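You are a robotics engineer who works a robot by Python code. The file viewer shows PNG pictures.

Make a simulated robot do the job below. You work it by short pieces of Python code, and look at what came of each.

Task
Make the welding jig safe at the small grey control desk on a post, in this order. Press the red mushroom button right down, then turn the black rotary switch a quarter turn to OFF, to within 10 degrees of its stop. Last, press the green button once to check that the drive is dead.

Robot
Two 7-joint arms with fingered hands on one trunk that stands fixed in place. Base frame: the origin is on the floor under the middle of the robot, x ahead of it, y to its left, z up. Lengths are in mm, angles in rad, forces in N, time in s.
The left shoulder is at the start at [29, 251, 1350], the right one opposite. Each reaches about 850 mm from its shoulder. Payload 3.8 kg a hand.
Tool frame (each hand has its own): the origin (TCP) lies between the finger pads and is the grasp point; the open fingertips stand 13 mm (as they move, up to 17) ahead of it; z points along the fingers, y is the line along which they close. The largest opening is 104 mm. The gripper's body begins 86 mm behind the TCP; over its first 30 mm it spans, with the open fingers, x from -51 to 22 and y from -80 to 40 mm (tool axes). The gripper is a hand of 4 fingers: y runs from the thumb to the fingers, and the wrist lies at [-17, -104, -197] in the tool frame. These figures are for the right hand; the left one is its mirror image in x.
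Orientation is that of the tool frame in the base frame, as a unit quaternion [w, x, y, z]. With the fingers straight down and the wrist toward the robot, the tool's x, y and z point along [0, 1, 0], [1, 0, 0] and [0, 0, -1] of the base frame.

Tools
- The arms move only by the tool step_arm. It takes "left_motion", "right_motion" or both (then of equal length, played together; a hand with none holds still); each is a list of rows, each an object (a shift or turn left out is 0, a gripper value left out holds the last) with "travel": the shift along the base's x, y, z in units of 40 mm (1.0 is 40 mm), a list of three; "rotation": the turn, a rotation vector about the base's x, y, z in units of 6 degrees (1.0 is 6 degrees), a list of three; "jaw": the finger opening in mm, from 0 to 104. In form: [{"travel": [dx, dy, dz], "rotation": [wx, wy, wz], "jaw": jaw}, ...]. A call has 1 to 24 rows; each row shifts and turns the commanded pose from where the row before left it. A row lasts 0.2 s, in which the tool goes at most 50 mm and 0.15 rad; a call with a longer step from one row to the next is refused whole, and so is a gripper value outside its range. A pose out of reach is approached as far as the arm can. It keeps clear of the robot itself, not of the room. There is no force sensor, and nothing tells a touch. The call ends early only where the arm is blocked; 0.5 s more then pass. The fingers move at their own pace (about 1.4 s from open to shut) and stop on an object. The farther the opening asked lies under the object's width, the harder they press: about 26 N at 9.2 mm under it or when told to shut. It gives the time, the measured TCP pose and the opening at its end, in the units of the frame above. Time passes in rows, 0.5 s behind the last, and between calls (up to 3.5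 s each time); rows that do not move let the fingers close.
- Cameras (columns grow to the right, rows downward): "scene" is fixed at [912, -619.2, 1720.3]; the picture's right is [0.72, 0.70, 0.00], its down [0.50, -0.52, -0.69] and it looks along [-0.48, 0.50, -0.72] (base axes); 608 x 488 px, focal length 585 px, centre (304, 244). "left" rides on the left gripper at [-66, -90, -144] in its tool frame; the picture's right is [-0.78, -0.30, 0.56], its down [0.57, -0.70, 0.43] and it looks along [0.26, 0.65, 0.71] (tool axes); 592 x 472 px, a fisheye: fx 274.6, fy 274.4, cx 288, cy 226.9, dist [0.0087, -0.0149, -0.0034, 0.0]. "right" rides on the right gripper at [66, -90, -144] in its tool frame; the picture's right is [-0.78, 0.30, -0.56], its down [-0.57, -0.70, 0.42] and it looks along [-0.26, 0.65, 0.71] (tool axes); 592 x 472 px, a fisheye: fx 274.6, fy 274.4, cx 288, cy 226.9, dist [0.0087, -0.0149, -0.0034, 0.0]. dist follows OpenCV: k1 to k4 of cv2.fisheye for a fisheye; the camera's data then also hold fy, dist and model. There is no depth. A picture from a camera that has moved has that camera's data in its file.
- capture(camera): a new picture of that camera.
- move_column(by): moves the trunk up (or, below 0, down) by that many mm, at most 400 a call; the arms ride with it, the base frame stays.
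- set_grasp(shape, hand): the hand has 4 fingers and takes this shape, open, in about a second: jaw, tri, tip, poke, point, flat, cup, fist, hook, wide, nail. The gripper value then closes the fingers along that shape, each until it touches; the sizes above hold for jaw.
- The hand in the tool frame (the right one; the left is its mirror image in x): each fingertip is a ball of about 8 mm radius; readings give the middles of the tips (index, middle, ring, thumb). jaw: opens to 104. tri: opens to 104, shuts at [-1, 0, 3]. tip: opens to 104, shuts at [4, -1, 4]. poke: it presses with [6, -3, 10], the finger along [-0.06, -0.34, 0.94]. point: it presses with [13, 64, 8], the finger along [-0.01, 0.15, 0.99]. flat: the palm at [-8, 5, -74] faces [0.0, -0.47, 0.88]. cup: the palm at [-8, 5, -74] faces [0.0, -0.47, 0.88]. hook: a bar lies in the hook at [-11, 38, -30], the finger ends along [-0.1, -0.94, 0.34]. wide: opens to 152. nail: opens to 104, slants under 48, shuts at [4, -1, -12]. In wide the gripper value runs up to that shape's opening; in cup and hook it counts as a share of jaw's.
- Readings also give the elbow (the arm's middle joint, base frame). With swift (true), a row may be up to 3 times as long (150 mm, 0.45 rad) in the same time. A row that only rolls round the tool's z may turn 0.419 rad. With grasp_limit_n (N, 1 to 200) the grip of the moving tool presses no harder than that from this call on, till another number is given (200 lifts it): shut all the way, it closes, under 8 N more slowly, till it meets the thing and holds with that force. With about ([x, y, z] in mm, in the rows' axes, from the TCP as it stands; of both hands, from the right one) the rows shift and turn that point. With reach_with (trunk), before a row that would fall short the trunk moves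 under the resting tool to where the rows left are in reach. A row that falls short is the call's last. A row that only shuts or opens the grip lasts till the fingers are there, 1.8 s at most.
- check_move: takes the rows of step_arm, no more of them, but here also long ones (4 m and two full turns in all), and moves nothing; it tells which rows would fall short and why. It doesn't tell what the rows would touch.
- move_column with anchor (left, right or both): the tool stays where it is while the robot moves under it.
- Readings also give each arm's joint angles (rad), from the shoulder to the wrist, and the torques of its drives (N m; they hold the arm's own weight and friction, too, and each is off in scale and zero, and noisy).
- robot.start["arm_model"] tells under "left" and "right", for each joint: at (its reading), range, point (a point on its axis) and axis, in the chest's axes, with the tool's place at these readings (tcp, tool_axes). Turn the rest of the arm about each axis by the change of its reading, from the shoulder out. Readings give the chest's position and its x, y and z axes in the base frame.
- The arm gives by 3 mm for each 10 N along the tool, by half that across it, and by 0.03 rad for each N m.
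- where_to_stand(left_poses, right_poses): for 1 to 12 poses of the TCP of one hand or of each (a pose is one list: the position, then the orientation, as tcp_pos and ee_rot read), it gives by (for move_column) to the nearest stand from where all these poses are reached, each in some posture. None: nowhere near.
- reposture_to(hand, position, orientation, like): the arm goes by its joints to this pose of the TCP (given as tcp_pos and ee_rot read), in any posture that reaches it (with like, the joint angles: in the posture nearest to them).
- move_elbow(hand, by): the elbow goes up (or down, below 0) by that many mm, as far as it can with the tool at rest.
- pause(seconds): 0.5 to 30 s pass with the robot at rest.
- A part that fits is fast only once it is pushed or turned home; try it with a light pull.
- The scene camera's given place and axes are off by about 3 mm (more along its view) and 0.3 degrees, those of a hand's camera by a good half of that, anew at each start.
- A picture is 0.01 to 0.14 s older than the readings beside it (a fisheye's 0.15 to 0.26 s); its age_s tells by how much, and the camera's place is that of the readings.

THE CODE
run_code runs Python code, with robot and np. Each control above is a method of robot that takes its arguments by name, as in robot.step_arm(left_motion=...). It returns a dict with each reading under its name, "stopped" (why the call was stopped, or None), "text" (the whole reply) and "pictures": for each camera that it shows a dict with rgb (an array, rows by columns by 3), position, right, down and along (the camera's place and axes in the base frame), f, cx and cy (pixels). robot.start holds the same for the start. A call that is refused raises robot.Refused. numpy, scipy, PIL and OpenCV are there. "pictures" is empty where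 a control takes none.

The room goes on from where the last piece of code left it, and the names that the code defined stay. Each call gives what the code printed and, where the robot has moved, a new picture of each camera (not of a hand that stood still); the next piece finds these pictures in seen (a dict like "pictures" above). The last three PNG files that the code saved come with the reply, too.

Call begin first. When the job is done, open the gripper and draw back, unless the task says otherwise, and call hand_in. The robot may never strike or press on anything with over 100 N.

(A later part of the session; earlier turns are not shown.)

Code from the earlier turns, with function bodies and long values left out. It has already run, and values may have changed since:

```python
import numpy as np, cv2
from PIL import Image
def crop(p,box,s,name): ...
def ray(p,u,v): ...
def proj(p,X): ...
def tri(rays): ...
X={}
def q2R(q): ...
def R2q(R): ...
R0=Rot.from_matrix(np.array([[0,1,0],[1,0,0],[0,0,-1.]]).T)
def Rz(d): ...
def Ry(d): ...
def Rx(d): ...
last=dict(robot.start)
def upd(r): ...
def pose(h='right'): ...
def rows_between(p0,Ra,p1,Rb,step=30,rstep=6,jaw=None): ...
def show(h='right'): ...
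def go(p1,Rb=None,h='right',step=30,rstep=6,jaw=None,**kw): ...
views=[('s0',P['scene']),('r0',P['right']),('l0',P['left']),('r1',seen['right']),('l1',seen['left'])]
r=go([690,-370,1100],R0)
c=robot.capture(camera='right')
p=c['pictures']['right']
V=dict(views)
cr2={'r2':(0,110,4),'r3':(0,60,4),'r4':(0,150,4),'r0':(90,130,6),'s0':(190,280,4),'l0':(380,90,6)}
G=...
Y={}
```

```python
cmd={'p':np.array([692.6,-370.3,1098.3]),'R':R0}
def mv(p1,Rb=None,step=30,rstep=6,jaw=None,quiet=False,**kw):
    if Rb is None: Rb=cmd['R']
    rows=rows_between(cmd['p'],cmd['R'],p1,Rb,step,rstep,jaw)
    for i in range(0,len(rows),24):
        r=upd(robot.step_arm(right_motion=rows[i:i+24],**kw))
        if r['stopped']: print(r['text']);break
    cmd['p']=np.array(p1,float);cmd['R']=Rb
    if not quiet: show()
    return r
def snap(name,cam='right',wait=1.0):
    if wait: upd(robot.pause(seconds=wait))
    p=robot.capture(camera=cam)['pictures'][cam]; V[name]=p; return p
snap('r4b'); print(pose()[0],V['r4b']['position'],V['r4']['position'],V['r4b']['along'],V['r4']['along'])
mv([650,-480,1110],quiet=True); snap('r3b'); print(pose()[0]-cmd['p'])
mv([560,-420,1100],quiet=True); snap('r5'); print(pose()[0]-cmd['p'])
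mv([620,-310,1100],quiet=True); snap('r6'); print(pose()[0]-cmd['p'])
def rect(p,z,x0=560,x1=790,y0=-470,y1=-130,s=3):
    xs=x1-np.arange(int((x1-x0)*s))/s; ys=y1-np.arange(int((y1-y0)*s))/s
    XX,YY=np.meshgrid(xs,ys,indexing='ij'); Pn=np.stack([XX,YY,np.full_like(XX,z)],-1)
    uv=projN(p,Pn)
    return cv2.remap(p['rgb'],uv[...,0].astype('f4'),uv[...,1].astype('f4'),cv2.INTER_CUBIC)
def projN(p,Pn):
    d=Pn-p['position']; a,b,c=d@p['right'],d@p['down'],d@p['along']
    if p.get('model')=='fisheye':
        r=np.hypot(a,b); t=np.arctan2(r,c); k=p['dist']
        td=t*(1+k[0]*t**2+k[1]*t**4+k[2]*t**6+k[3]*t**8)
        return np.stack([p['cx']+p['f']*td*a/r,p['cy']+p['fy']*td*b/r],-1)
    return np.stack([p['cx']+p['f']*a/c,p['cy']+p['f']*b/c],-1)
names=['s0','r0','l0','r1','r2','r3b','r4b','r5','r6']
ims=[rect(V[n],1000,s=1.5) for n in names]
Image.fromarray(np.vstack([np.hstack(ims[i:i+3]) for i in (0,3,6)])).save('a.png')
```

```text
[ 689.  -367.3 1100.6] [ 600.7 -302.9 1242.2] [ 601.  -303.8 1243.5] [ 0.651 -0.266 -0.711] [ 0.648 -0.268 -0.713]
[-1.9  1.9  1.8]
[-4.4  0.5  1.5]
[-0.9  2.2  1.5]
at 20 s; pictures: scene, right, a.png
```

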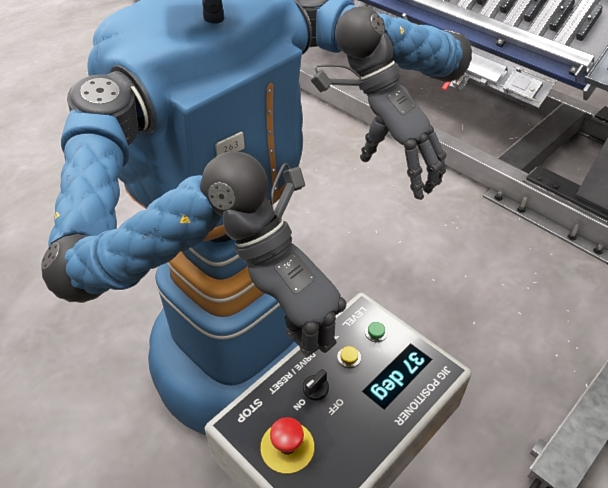

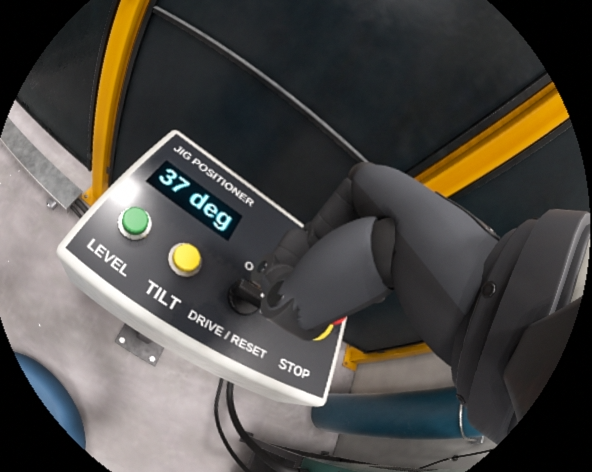

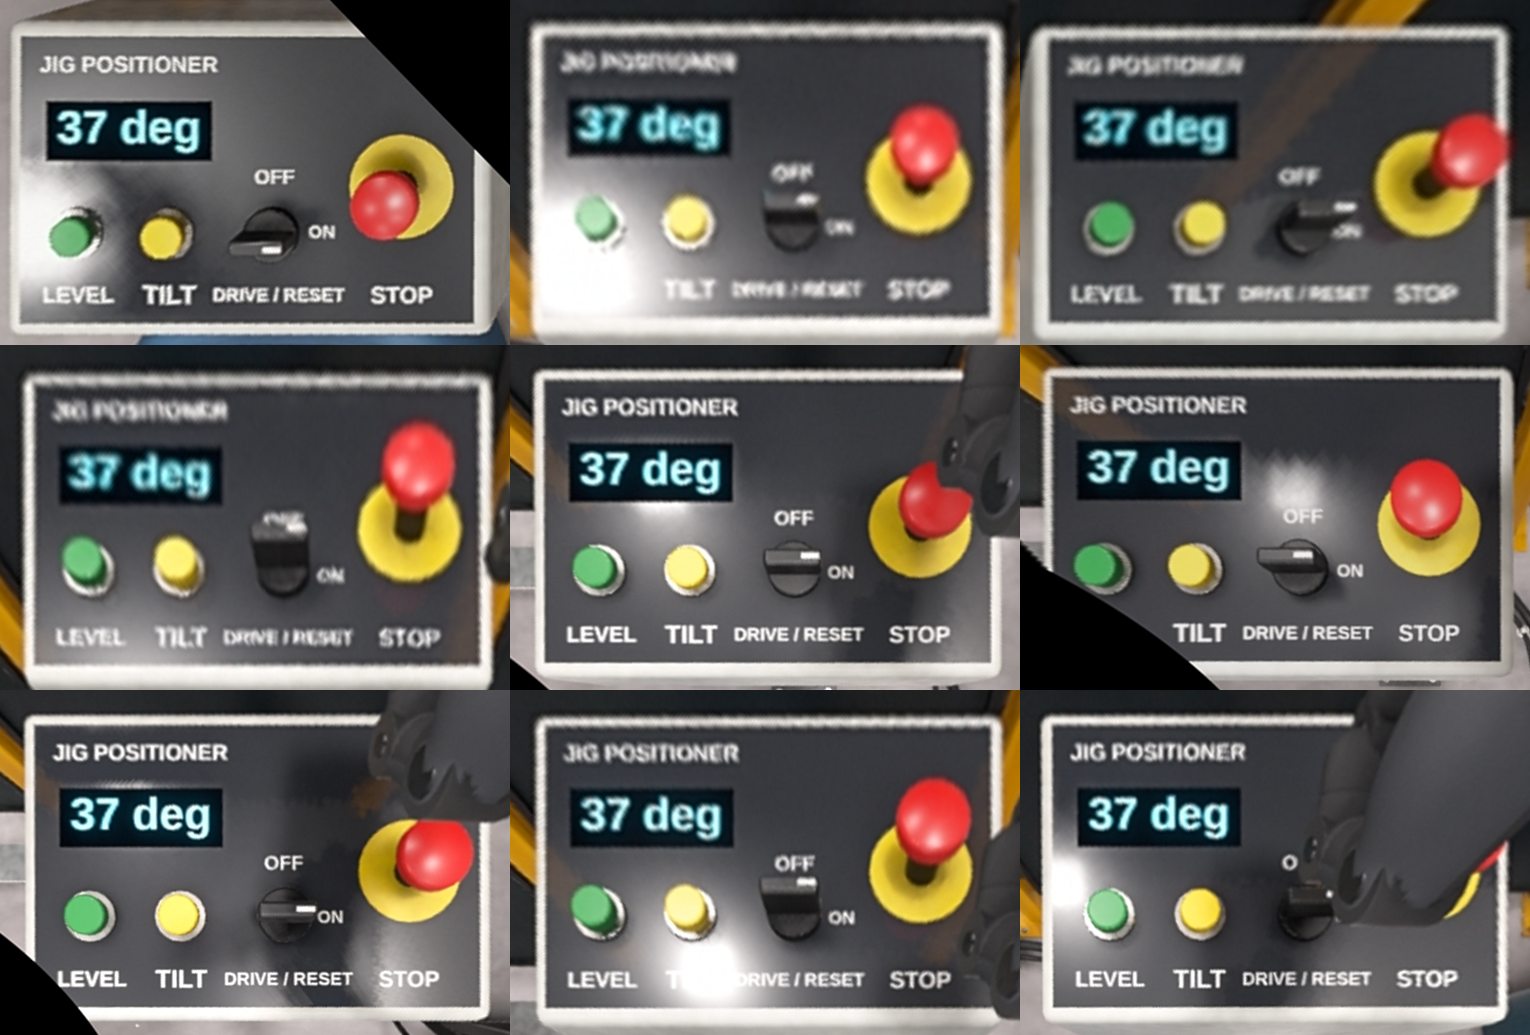

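```python
from scipy.optimize import least_squares
S=3;x1=790;y1=-130
RI={n:rect(V[n],1000,s=S) for n in names}
def gray(im): 
    g=cv2.cvtColor(im,cv2.COLOR_RGB2GRAY).astype('f4'); return cv2.GaussianBlur(g,(0,0),2)-cv2.GaussianBlur(g,(0,0),12)
GI={n:gray(RI[n]) for n in names}
# patches in r2 rectified coordinates at s=1.5: (u0,v0,u1,v1)
pt={'jig':(46,48,140,76),'tioner':(140,48,235,76),'37':(55,92,130,165),'deg':(130,92,230,165),'level':(50,275,135,305),'tilt':(148,275,215,305),'drive':(220,275,290,305),'reset':(290,275,360,305),'stop':(372,275,445,305),'off':(258,162,310,186)}
obs={}
for k,b in pt.items():
    b=[int(v*2) for v in b]; T=GI['r2'][b[1]:b[3],b[0]:b[2]]; obs[k]={}
    for n in names:
        m=36; u0=max(0,b[0]-m);v0=max(0,b[1]-m)
        W=GI[n][v0:b[3]+m,u0:b[2]+m]; res=cv2.matchTemplate(W,T,cv2.TM_CCOEFF_NORMED); _,mx,_,(u,v)=cv2.minMaxLoc(res)
        if mx<0.75 or not(0<u<res.shape[1]-1 and 0<v<res.shape[0]-1): continue
        du=.5*(res[v,u-1]-res[v,u+1])/(res[v,u-1]-2*res[v,u]+res[v,u+1]);dv=.5*(res[v-1,u]-res[v+1,u])/(res[v-1,u]-2*res[v,u]+res[v+1,u])
        uc=u0+u+du+(b[2]-b[0])/2; vc=v0+v+dv+(b[3]-b[1])/2
        obs[k][n]=np.array([x1-vc/S,y1-uc/S,1000])
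def mk(n,Q): o=V[n]['position']; d=Q-o; return o,d/np.linalg.norm(d)
for k in obs:
    A,e=tri([mk(n,Q) for n,Q in obs[k].items() if n[0]=='r'])
    B,e2=tri([mk(n,Q) for n,Q in obs[k].items()])
    print(k,A,e,B)
for n in names:
    print(n,np.mean([obs[k][n]-obs[k]['r2'] for k in obs if n in obs[k]],0))
Image.fromarray(np.vstack([RI['r4b'],RI['r2']])).save('a.png')
```

```text
jig [ 750.47  -190.572  997.709] [0.3, 0.7, 0.2, 1.4, 0.7, 0.7, 0.2] [ 748.77  -190.452  999.565]
tioner [ 750.337 -254.2    997.916] [0.8, 0.2, 1.4, 0.6, 0.7, 0.4] [ 748.342 -253.745 1000.067]
37 [ 705.572 -190.477  998.23 ] [0.4, 0.7, 0.3, 1.4, 0.8, 0.7, 0.2] [ 704.162 -190.262  999.957]
deg [ 705.59  -249.119  998.168] [0.5, 0.8, 0.3, 1.3, 0.8, 0.7, 0.3] [ 703.742 -248.86  1000.513]
level [ 597.272 -190.38   997.5  ] [0.4, 0.2, 0.5, 0.5, 0.4] [ 595.998 -189.858  999.707]
tilt [ 597.255 -249.977  998.21 ] [0.4, 0.7, 0.5, 1.1, 0.7, 0.2] [ 596.033 -249.49  1000.471]
drive [ 597.347 -299.328  997.981] [0.7, 0.8, 0.5, 1.1, 0.6, 0.7, 0.3] [ 595.994 -298.794 1000.687]
reset [ 597.351 -346.339  997.897] [0.6, 0.8, 0.5, 1.0, 0.5, 0.8, 0.4] [ 595.872 -345.462 1000.966]
stop [ 597.378 -402.445  997.817] [0.9, 0.9, 0.5, 0.8, 0.5, 0.9, 0.5] [ 595.788 -401.073 1001.149]
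off [ 674.344 -319.152  999.73 ] [0.4, 0.3, 0.9, 0.2, 0.7] [ 673.01  -318.228 1001.574]
s0 [-2.929  7.291  0.   ]
r0 [0.019 0.916 0.   ]
l0 [-2.63   3.068  0.   ]
r1 [-2.098  0.159  0.   ]
r2 [0. 0. 0.]
r3b [1.185 0.852 0.   ]
r4b [0.112 0.001 0.   ]
r5 [-0.364 -0.612  0.   ]
r6 [0.258 1.214 0.   ]
at 20 s; pictures: a.png
```

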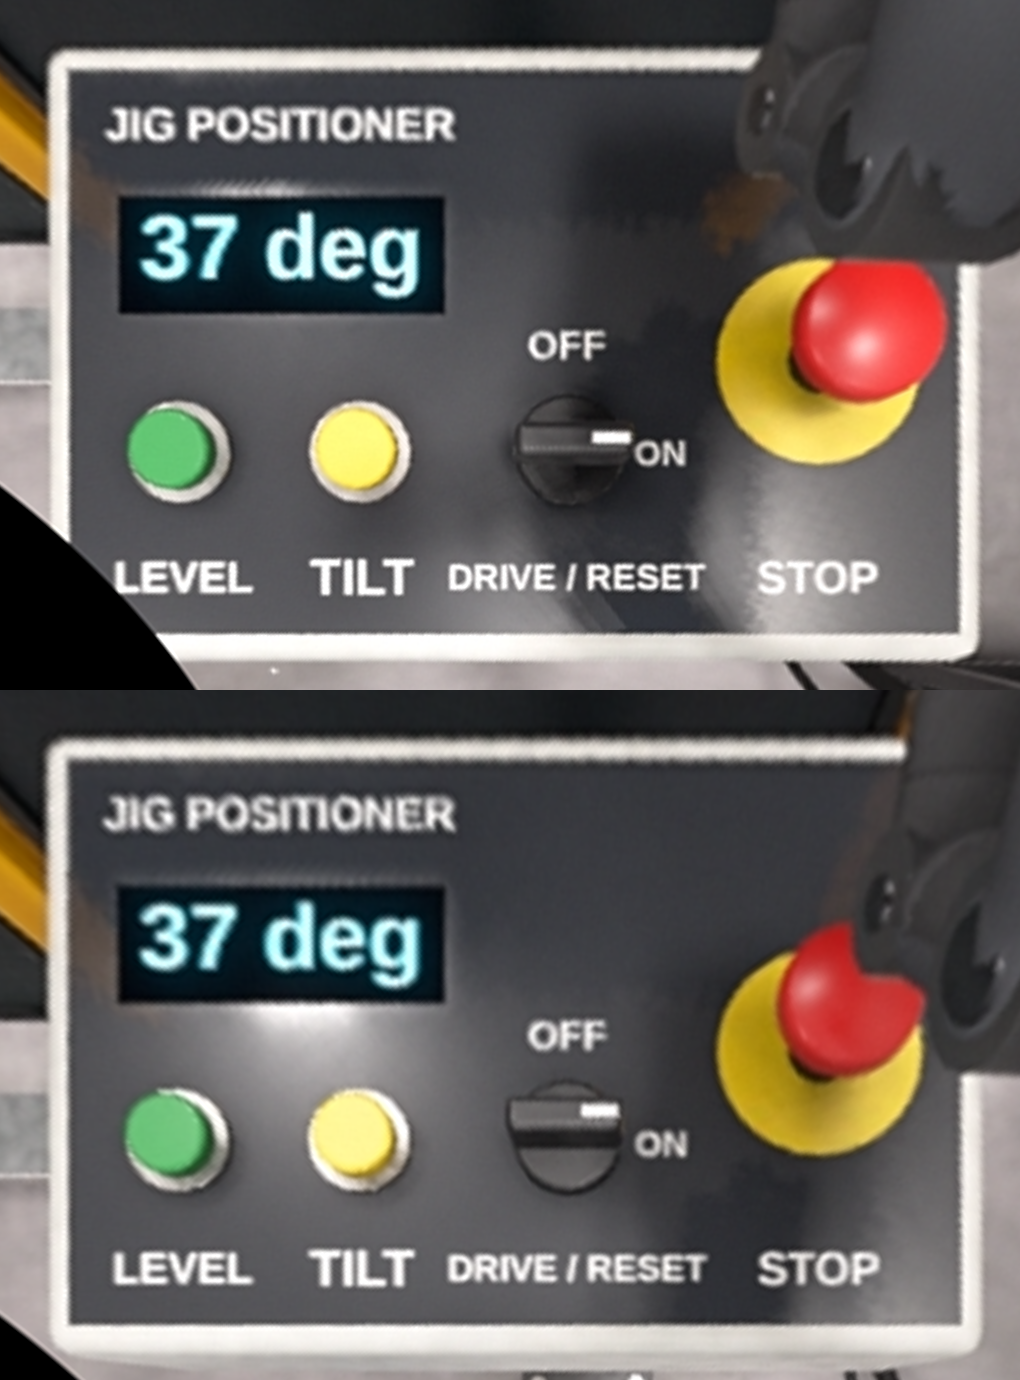

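```python
mv([675,-408,1085],jaw=104)
upd(robot.pause(seconds=1.5)); show()
```

```text
t 21.2 stopped None tcp [ 672.4 -406.7 1088.2] rot [0.081 0.081 0.162] w 0.1 
  q [1.531, 0.775, -0.738, 1.223, 0.995, -1.546, 0.213] 
  tau [14.86, 0.25, 3.02, 1.99, -0.32, 0.92, 0.14] elbow [316.2, -459.4, 1128.1] 
  tips [[5.9, -13.5, -2.7], [-10.9, -3.0, -45.6], [-30.2, -6.9, -54.2], [18.3, -0.7, -34.7]]
t 22.7 stopped None tcp [ 672.3 -406.8 1088. ] rot [-0.081 -0.081  0.081] w 0.1 
  q [1.531, 0.777, -0.738, 1.227, 0.993, -1.545, 0.216] 
  tau [15.52, -0.23, 2.85, 1.69, -0.21, 0.79, 0.12] elbow [309.2, -462.7, 1125.9] 
  tips [[5.9, -13.5, -2.7], [-10.9, -3.0, -45.6], [-30.2, -6.9, -54.2], [18.3, -0.7, -34.7]]
at 23 s; pictures: scene, right
```

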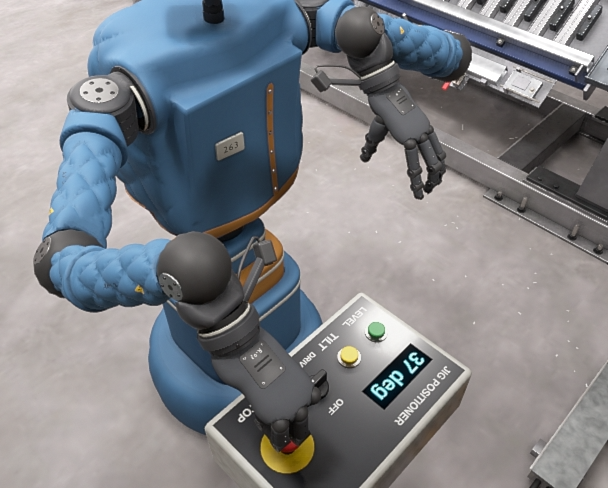

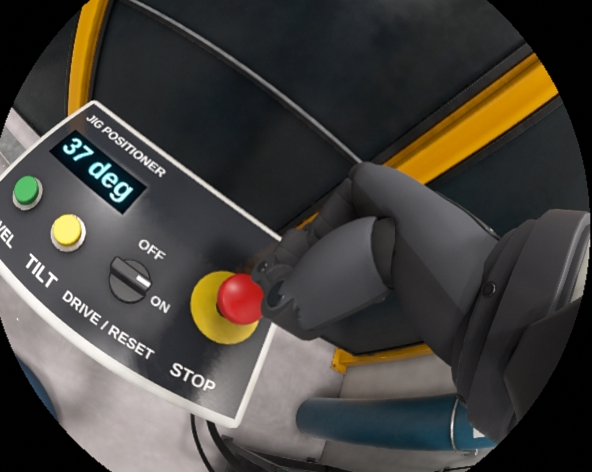

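```python
def overlay(p,pts,box,s,name,rad=None):
    im=np.array(Image.fromarray(p['rgb']).crop(box).resize(((box[2]-box[0])*s,(box[3]-box[1])*s),Image.LANCZOS))
    im=(255*(im/255.)**0.65).astype('u1')
    for i,(Q,col,rr) in enumerate(pts):
        uv=proj(p,Q); c=((uv+.5-np.array(box[:2]))*s)
        r=rr*p['f']/np.linalg.norm(np.array(Q)-p['position'])*s
        cv2.circle(im,tuple(int(v) for v in c),max(2,int(r)),col,1); cv2.circle(im,tuple(int(v) for v in c),2,col,-1)
    Image.fromarray(im).save(name)
def tips(h='right'):
    p,R=pose(h); return p+R.apply(np.array(last[h+'_fingertips'],float))
p,R=pose()
pts=[(t,(0,255,0),8) for t in tips()]+[(p+R.apply([6,-3,10]),(0,255,255),1),([669,-402,1039],(255,255,255),1)]
overlay(seen['right'],pts,(180,200,380,370),5,'a.png')
overlay(seen['scene'],pts,(220,360,360,488),7,'b.png')
pl=snap('l2','left',0)
overlay(pl,pts,(440,0,592,130),7,'c.png')
print(tips())
```

```text
[[ 658.788 -400.915 1090.673]
 [ 669.251 -417.64  1133.611]
 [ 665.366 -436.933 1142.233]
 [ 671.525 -388.452 1122.673]]
at 23 s; pictures: a.png, b.png, c.png
```

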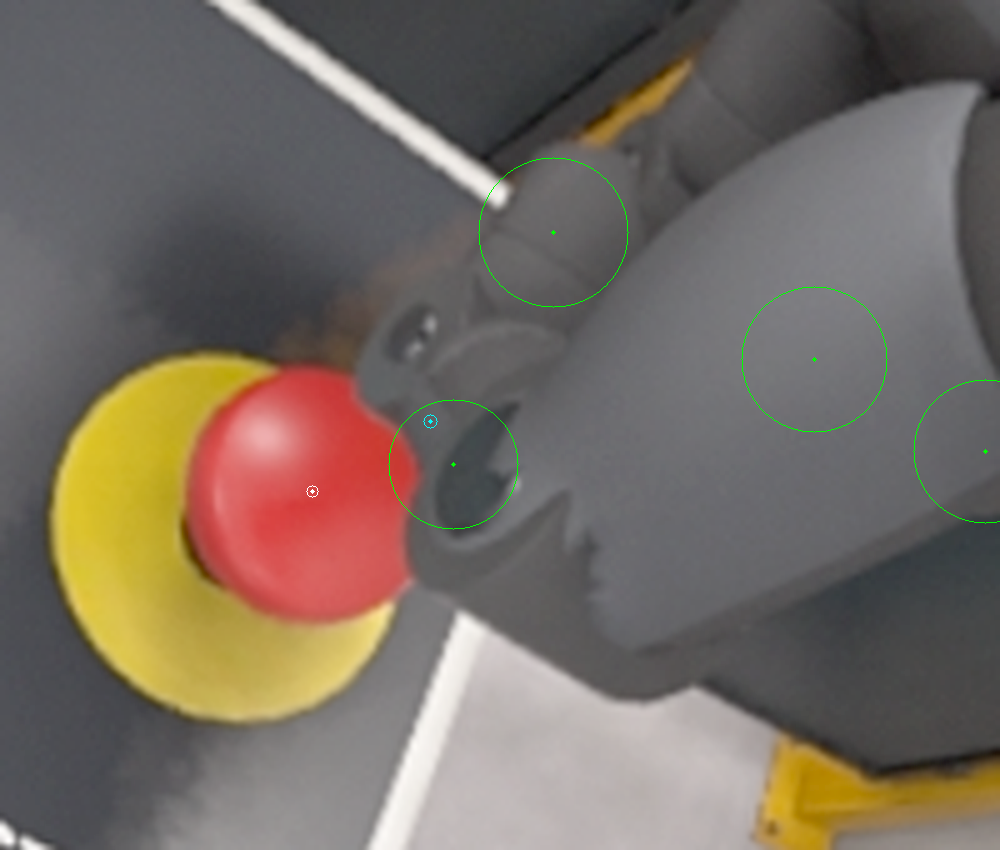

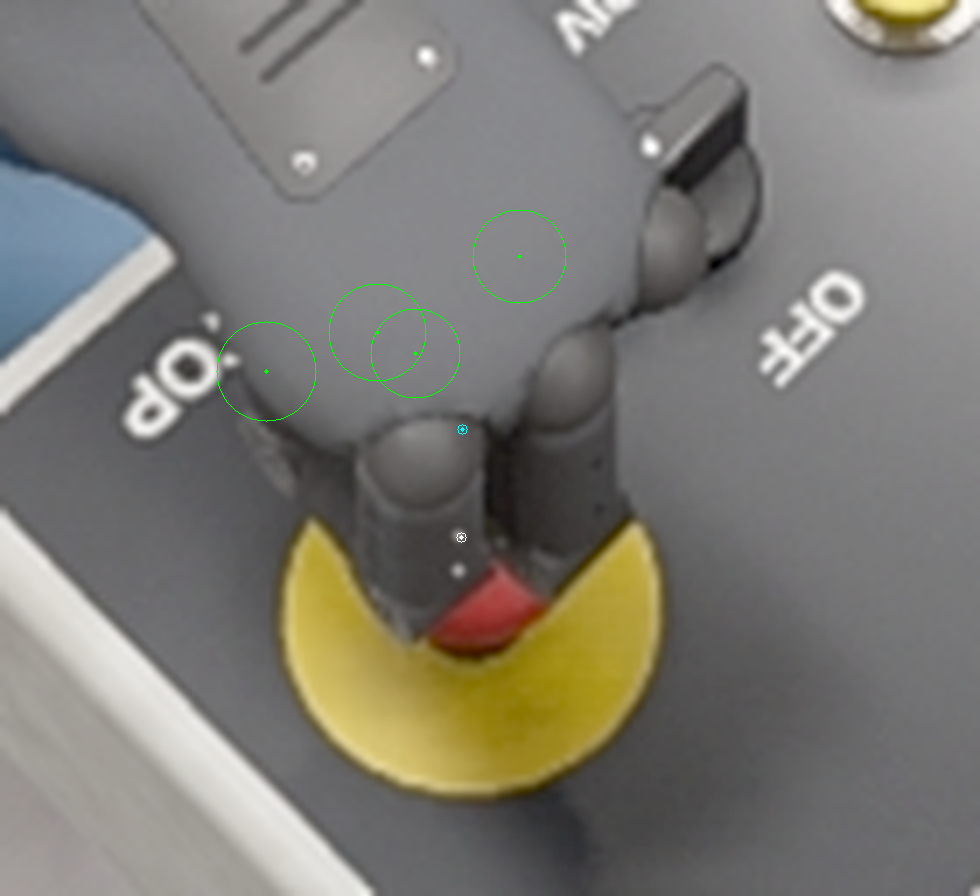

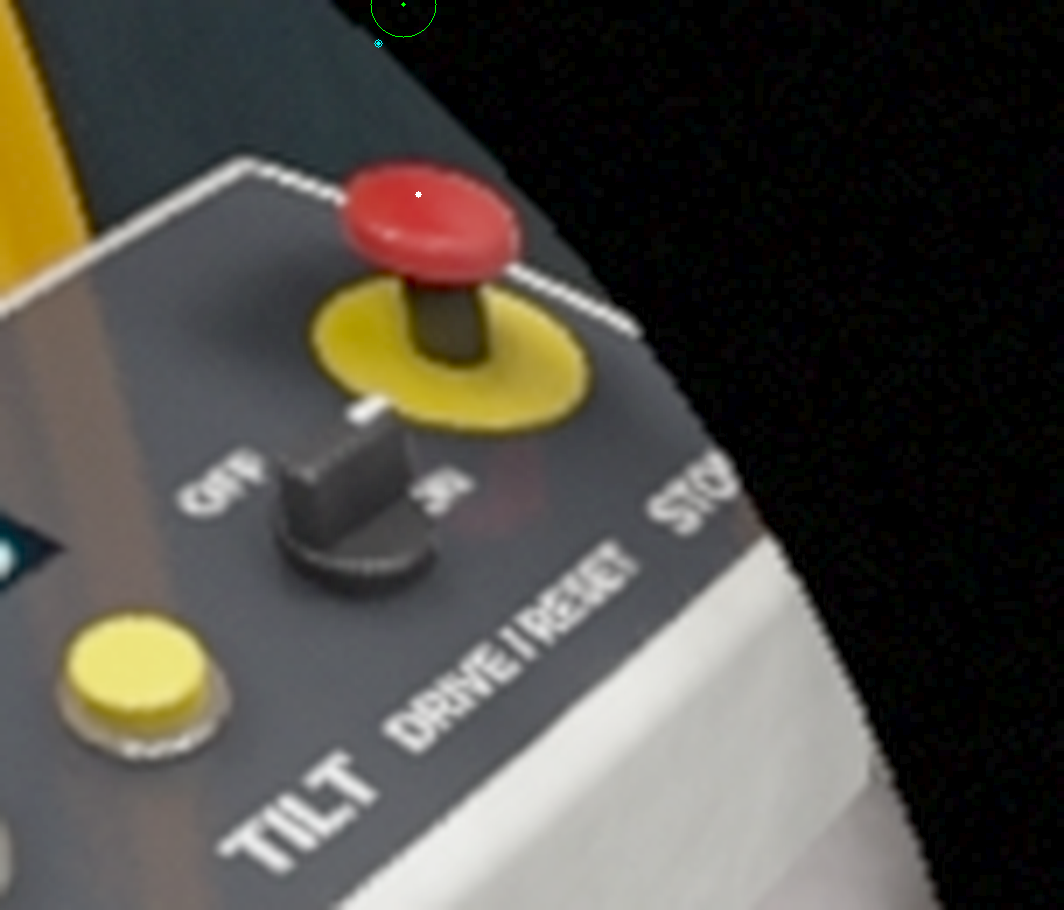

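```python
pL,RL=pose('left')
Rt=Rz(-45)*Ry(-15)*R0
rows=rows_between(pL,RL,[560,-20,1060],Rt)
print(robot.check_move(left_motion=rows)['text'])
```

```text
every row is in reach
left fingertips at the last pose, as now bent (base frame): [[591.0, -68.0, 1074.0], [608.0, -53.0, 1073.0], [624.0, -35.0, 1077.0], [518.0, 22.0, 1045.0]]
at 23 s; pictures: scene
```

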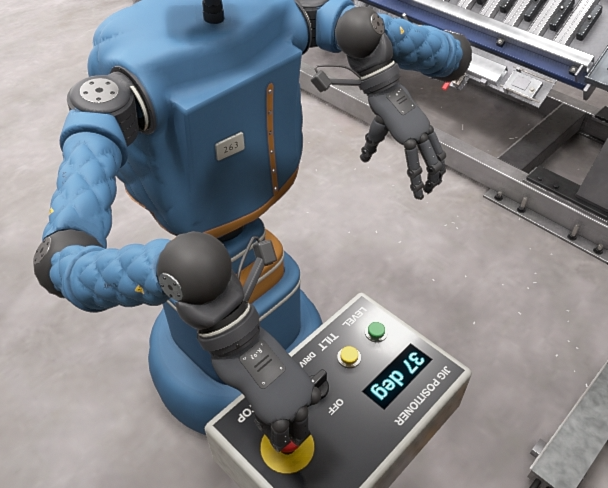

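```python
r=upd(robot.step_arm(left_motion=rows)); show('left')
pl=snap('l3','left',1.0); print(pl['position'])
p,R=pose()
pts=[(t,(0,255,0),8) for t in tips()]+[(p+R.apply([6,-3,10]),(0,255,255),1),([669,-402,1039],(255,255,255),1)]
uv=proj(pl,[660,-380,1060]).astype(int);print(uv)
overlay(pl,pts,(uv[0]-70,uv[1]-60,uv[0]+70,uv[1]+70),8,'a.png')
```

```text
t 25.6 stopped None tcp [ 558.2  -18.7 1060.4] rot [ -6.252 -14.421 -44.514] w 103.7 
  q [1.532, 0.435, -1.117, 1.836, 1.038, -1.192, 0.567] 
  tau [17.73, 0.56, 4.93, 1.52, -0.43, 0.88, 0.06] elbow [369.3, 360.7, 1110.6] 
  tips [[-11.2, 58.7, 3.4], [10.9, 60.3, 3.2], [35.4, 59.8, 0.5], [-0.3, -59.3, 0.7]]
[ 422.6   22.2 1178. ]
[349  74]
at 27 s; pictures: scene, left, a.png
```

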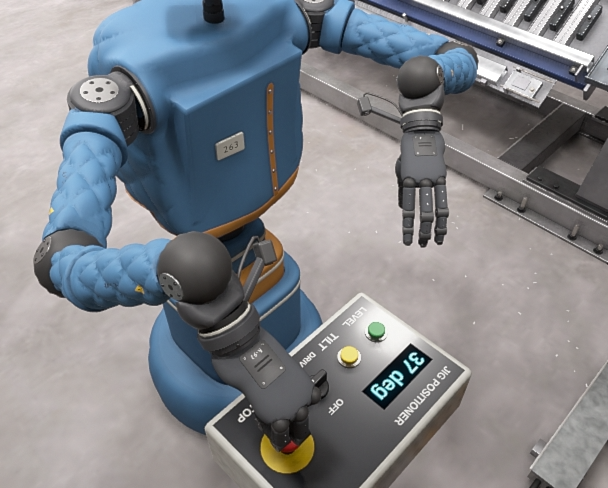

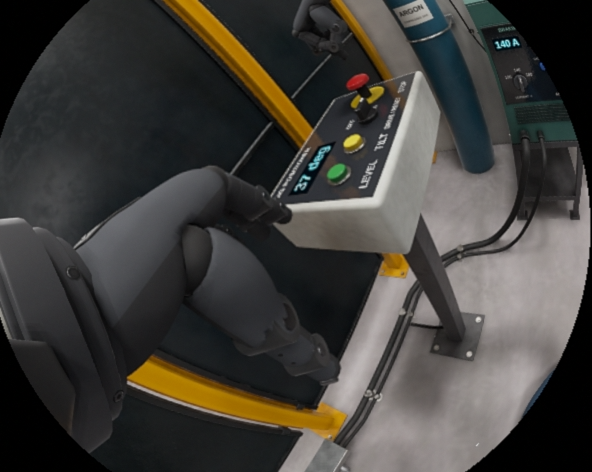

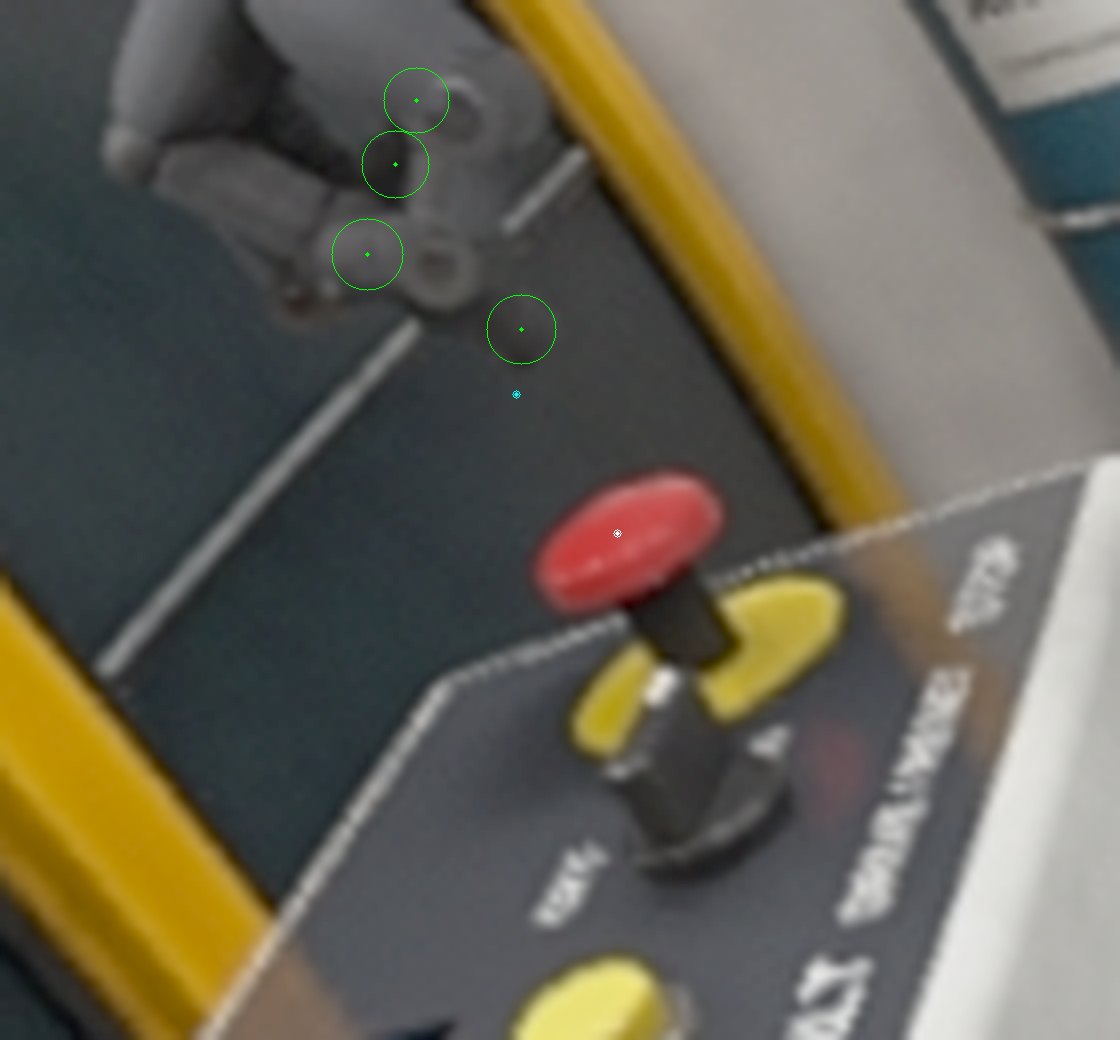

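```python
mv([675,-408,1120],quiet=True)
upd(robot.set_grasp(shape='point',hand='right')); show()
upd(robot.pause(seconds=1)); show()
upd(robot.set_grasp(shape='poke',hand='right')); show()
upd(robot.pause(seconds=1.5)); show()
```

```text
t 29.1 stopped None tcp [ 673.  -406.1 1121.2] rot [-0.081  0.081  0.   ] w 0.1 
  q [1.616, 0.74, -0.738, 1.161, 0.984, -1.599, 0.187] 
  tau [15.87, -0.85, 2.76, 1.76, -0.22, 0.84, 0.06] elbow [321.5, -452.6, 1146.4] 
  tips [[12.4, 60.4, 1.9], [-10.9, -7.1, -50.5], [-29.9, -11.0, -56.3], [20.1, 32.1, -27.5]]
t 30.1 stopped None tcp [ 673.1 -406.1 1121.2] rot [-0.081  0.081  0.162] w 0.1 
  q [1.616, 0.74, -0.738, 1.161, 0.984, -1.597, 0.185] 
  tau [15.79, -1.0, 2.63, 2.02, -0.16, 0.84, 0.14] elbow [321.5, -452.6, 1146.4] 
  tips [[12.0, 59.0, 2.7], [-11.9, -6.2, -55.7], [-29.8, -9.9, -60.6], [19.0, 30.6, -26.7]]
t 31.7 stopped None tcp [ 673.  -406.2 1121.2] rot [-0.081  0.081  0.162] w 0.1 
  q [1.616, 0.74, -0.738, 1.161, 0.984, -1.597, 0.185] 
  tau [15.92, -0.79, 2.72, 1.96, -0.17, 0.79, 0.07] elbow [321.5, -452.6, 1146.4] 
  tips [[7.6, 4.9, 5.5], [-10.7, -2.5, -41.5], [-30.1, -7.1, -50.2], [11.5, -0.5, -37.2]]
t 33.2 stopped None tcp [ 673.1 -406.1 1121.2] rot [-0.081  0.081  0.162] w 0.1 
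  q [1.616, 0.74, -0.738, 1.161, 0.984, -1.597, 0.185] 
  tau [15.73, -0.85, 2.56, 1.95, -0.16, 0.81, 0.14] elbow [321.5, -452.6, 1146.4] 
  tips [[6.8, 0.0, 2.9], [-11.4, -2.7, -46.3], [-30.7, -7.3, -54.4], [6.9, -4.6, -40.0]]
at 33 s; pictures: scene, right
```

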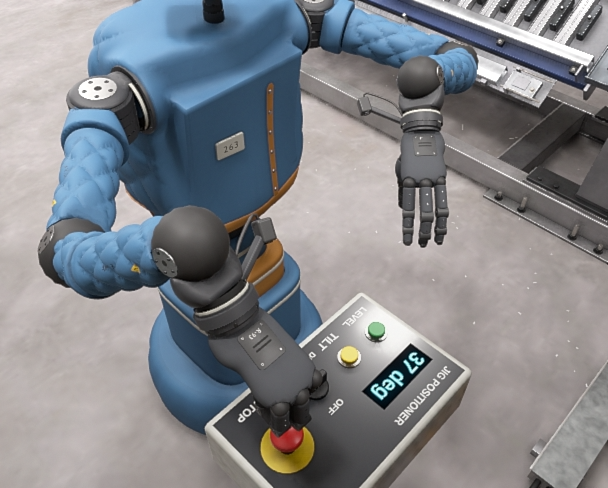

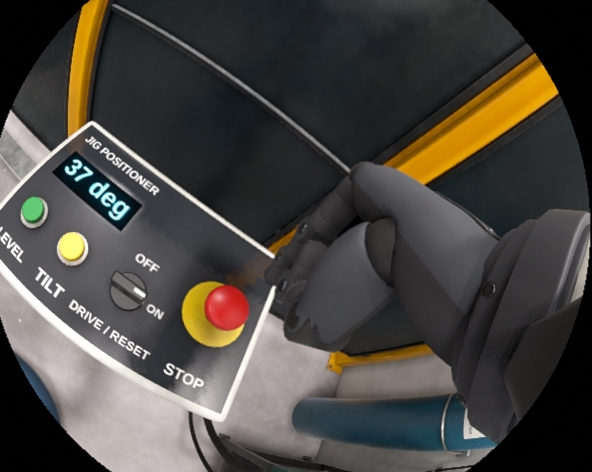

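```python
mv([670.5,-410.5,1061],step=15)
pr=snap('rh','right',1.0); pl=snap('lh','left',0); show(); print(tips()[0])
pts=[(tips()[0],(0,255,0),8),([669,-402,1039],(255,255,255),1)]
uv=proj(pl,[660,-380,1040]).astype(int)
boxL=(uv[0]-50,uv[1]-50,uv[0]+50,uv[1]+45)
overlay(pl,pts,boxL,9,'a.png'); overlay(pr,pts,(180,210,350,370),5,'b.png')
```

```text
t 34.3 stopped None tcp [ 667.6 -409.3 1063.9] rot [-0.081  0.081  0.162] w 0.1 
  q [1.456, 0.805, -0.717, 1.283, 0.988, -1.515, 0.232] 
  tau [15.17, 0.17, 3.26, 1.74, -0.24, 0.88, 0.11] elbow [302.2, -468.6, 1109.3] 
  tips [[6.8, 0.0, 2.9], [-11.4, -2.7, -46.3], [-30.7, -7.3, -54.4], [6.9, -4.6, -40.0]]
t 35.3 stopped None tcp [ 667.6 -409.2 1064.3] rot [-0.081  0.081  0.162] w 0.1 
  q [1.457, 0.803, -0.717, 1.281, 0.988, -1.515, 0.23] 
  tau [15.31, 0.09, 3.08, 2.05, -0.19, 0.81, 0.12] elbow [305.8, -467.8, 1112.5] 
  tips [[6.8, 0.0, 2.9], [-11.4, -2.7, -46.3], [-30.7, -7.3, -54.4], [6.9, -4.6, -40.0]]
[ 667.577 -402.404 1061.39 ]
at 35 s; pictures: scene, right, a.png, b.png
```

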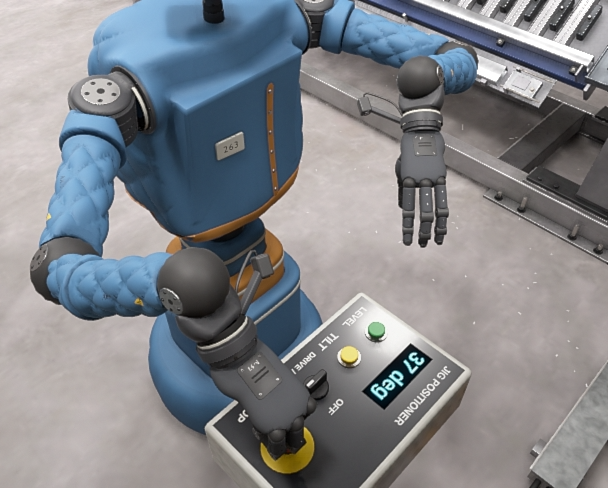

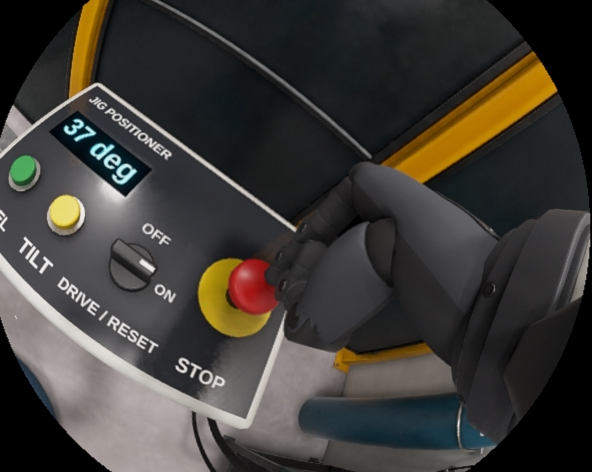

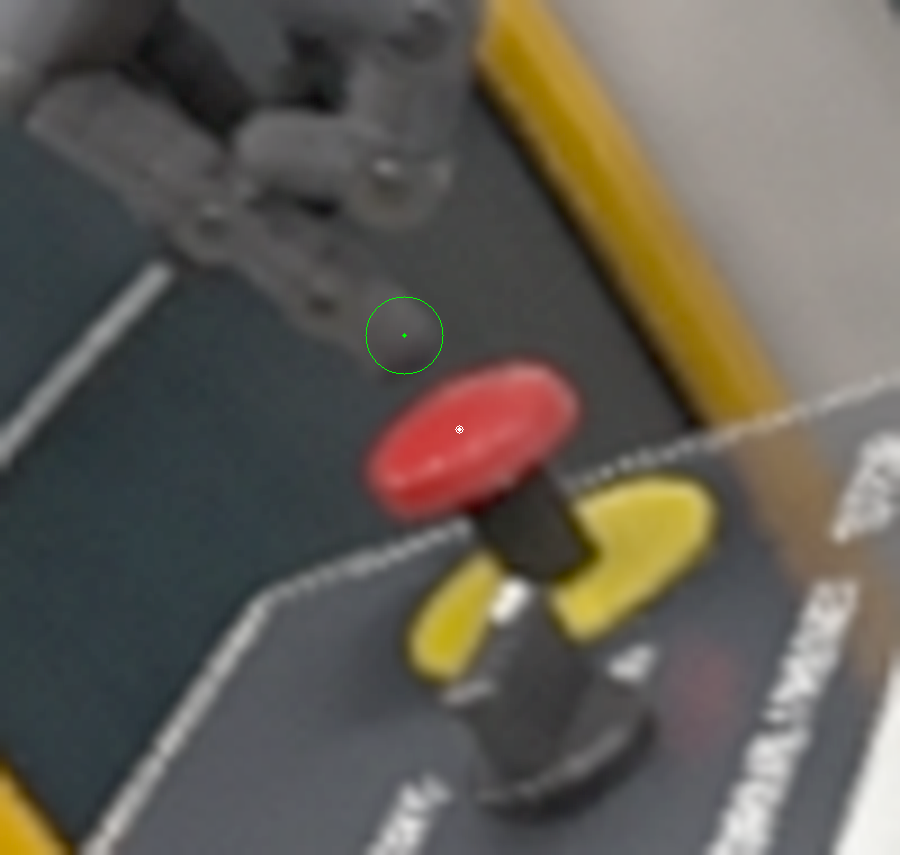

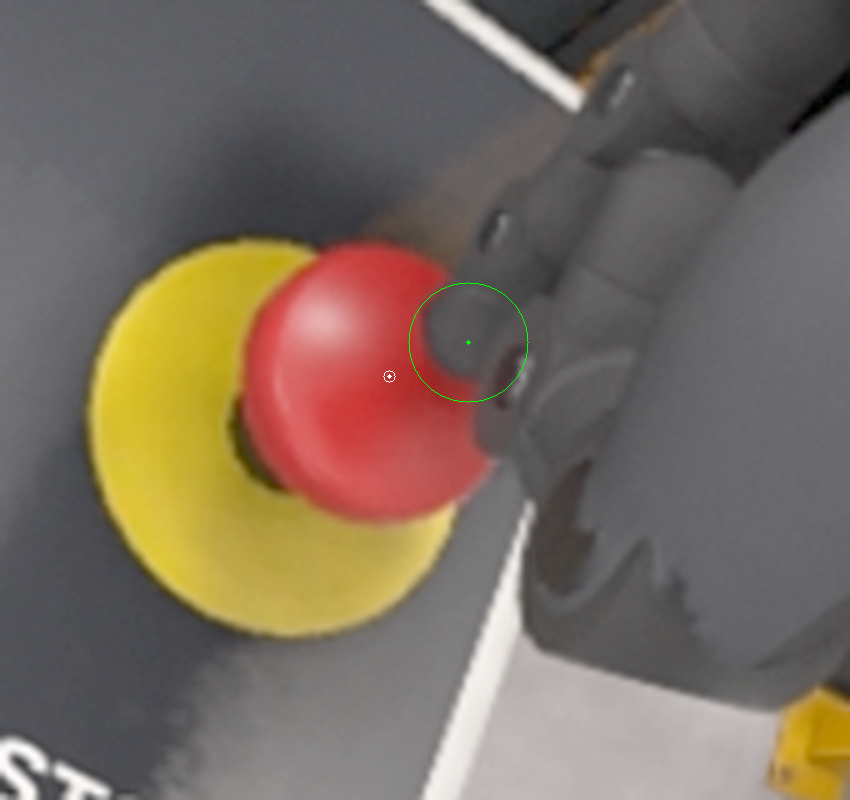

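```python
def redc(p):
    im=p['rgb'].astype(int); uv=proj(p,[668,-402,1033]).astype(int)
    m=(im[...,0]>1.7*im[...,1])&(im[...,0]>90); mm=np.zeros_like(m); mm[uv[1]-25:uv[1]+25,uv[0]-25:uv[0]+25]=True; m&=mm
    v,u=np.nonzero(m); o,d=ray(p,u.mean(),v.mean()); t=np.dot(np.array([667,-401])-o[:2],d[:2])/np.dot(d[:2],d[:2]); return (o+t*d).round(1),len(u)
print('before',redc(V['lh']))
def stepz(z,fn=None):
    mv([cmd['p'][0],cmd['p'][1],z],step=4,quiet=True)
    upd(robot.pause(seconds=0.5))
    p,R=pose(); pl=snap('tmp','left',0)
    print(z,'d',p-cmd['p'],'rot',(R*cmd['R'].inv()).as_rotvec(degrees=True).round(1),'tip',last['right_fingertips'][0],tips()[0].round(1),'tau',last['right_joint torques'][:6],fn(pl) if fn else '')
    return pl
for z in (1052,1048,1044,1040,1036): pl=stepz(z,redc)
overlay(pl,[(tips()[0],(0,255,0),8)],boxL,9,'a.png')
```

```text
before (array([ 667. , -401. , 1037.1]), 238)
1052 d [-1.9  2.2  3.5] rot [-0.1 -0.2 -0.1] tip [6.8, 0.0, 2.9] [ 668.6 -401.5 1052.6] tau [13.26, 0.12, 2.4, 1.53, -0.07, 0.38] (array([ 666.9, -401.1, 1036.6]), 221)
1048 d [-2.   1.9  6.7] rot [ 0.  -0.5  0. ] tip [7.3, -1.7, 2.9] [ 666.8 -401.3 1051.8] tau [10.49, -0.1, 1.18, 1.22, 0.24, -0.06] (array([ 667. , -401. , 1036.3]), 226)
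1044 d [-3.2  2.3  3.7] rot [-0.1 -0.2  0.2] tip [7.3, -0.4, 3.1] [ 666.9 -400.9 1044.6] tau [12.92, 0.33, 2.21, 1.37, -0.31, 0.41] (array([ 666.7, -401.2, 1028.9]), 222)
1040 d [-2.7  2.3  7.2] rot [-0.1 -0.6  0. ] tip [7.5, -1.6, 3.3] [ 666.2 -400.7 1043.9] tau [9.87, 0.47, 0.85, 0.57, -0.33, -0.23] (array([ 666.7, -401.2, 1028.8]), 226)
1036 d [-2.8  2.3 11.2] rot [ 0.2 -0.7  0. ] tip [7.5, -1.6, 3.3] [ 666.1 -400.7 1043.9] tau [7.53, -0.02, -0.12, 0.14, -0.22, -0.41] (array([ 666.5, -401.3, 1027.6]), 223)
at 41 s; pictures: scene, right, a.png
```

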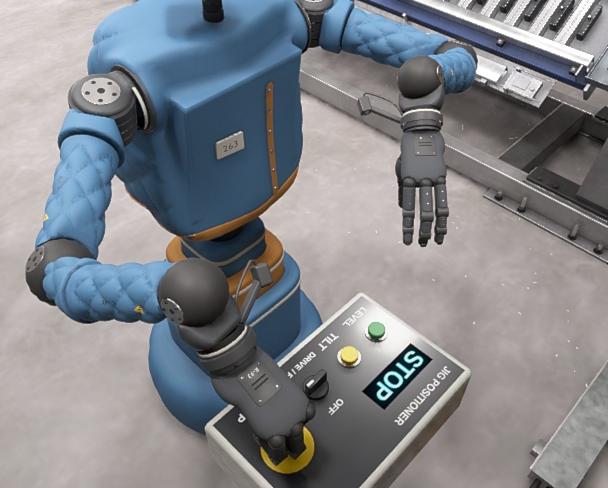

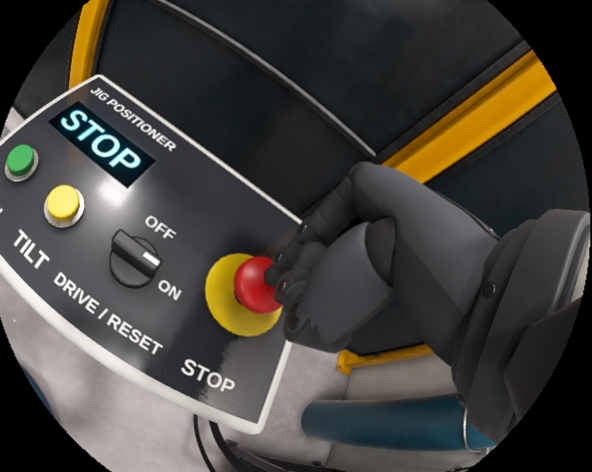

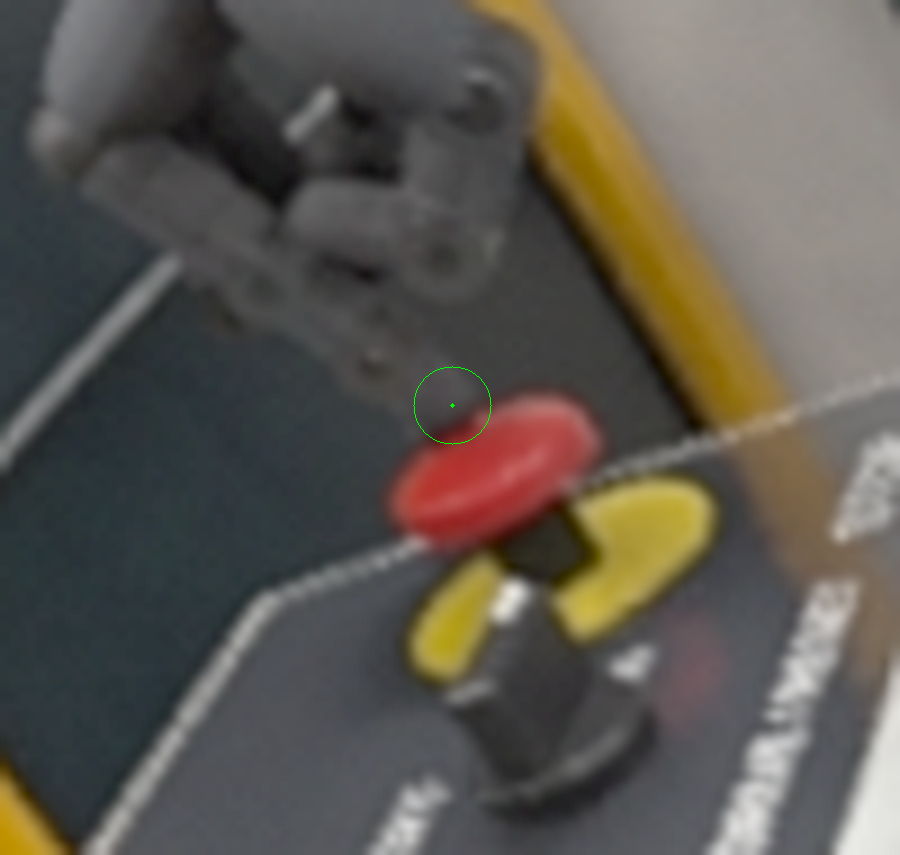

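```python
pl=stepz(1033,redc)
mv([670.5,-410.5,1061],step=8,quiet=True)
pl=snap('lh2','left',1.0); show(); print(redc(pl))
mv([660,-400,1120],step=20,quiet=True)
pl=snap('lh3','left',1.0); print(redc(pl))
a=Image.fromarray(np.hstack([V['lh']['rgb'][boxL[1]:boxL[3],boxL[0]:boxL[2]],pl['rgb'][boxL[1]:boxL[3],boxL[0]:boxL[2]]])); a.resize((a.width*6,a.height*6),Image.LANCZOS).save('a.png')
```

```text
1033 d [-2.7  2.3 14.3] rot [ 0.2 -0.9 -0.2] tip [7.0, -0.2, 2.4] [ 667.7 -401.2 1044.9] tau [5.08, -1.14, -1.31, -0.39, 0.02, -0.46] (array([ 666.4, -401.3, 1027.5]), 229)
t 44.5 stopped None tcp [ 667.4 -408.5 1063.4] rot [-0.162  0.     0.162] w 0.1 
  q [1.463, 0.812, -0.738, 1.285, 1.002, -1.504, 0.239] 
  tau [15.12, 0.14, 3.14, 1.93, -0.23, 0.79, 0.1] elbow [306.5, -469.6, 1110.8] 
  tips [[7.0, -0.2, 2.4], [-11.4, -2.7, -46.3], [-30.7, -7.3, -54.4], [7.4, -3.2, -40.2]]
(array([ 667.6, -400.7, 1028. ]), 237)
(array([ 667.5, -400.7, 1028.2]), 232)
at 47 s; pictures: scene, right, a.png
```

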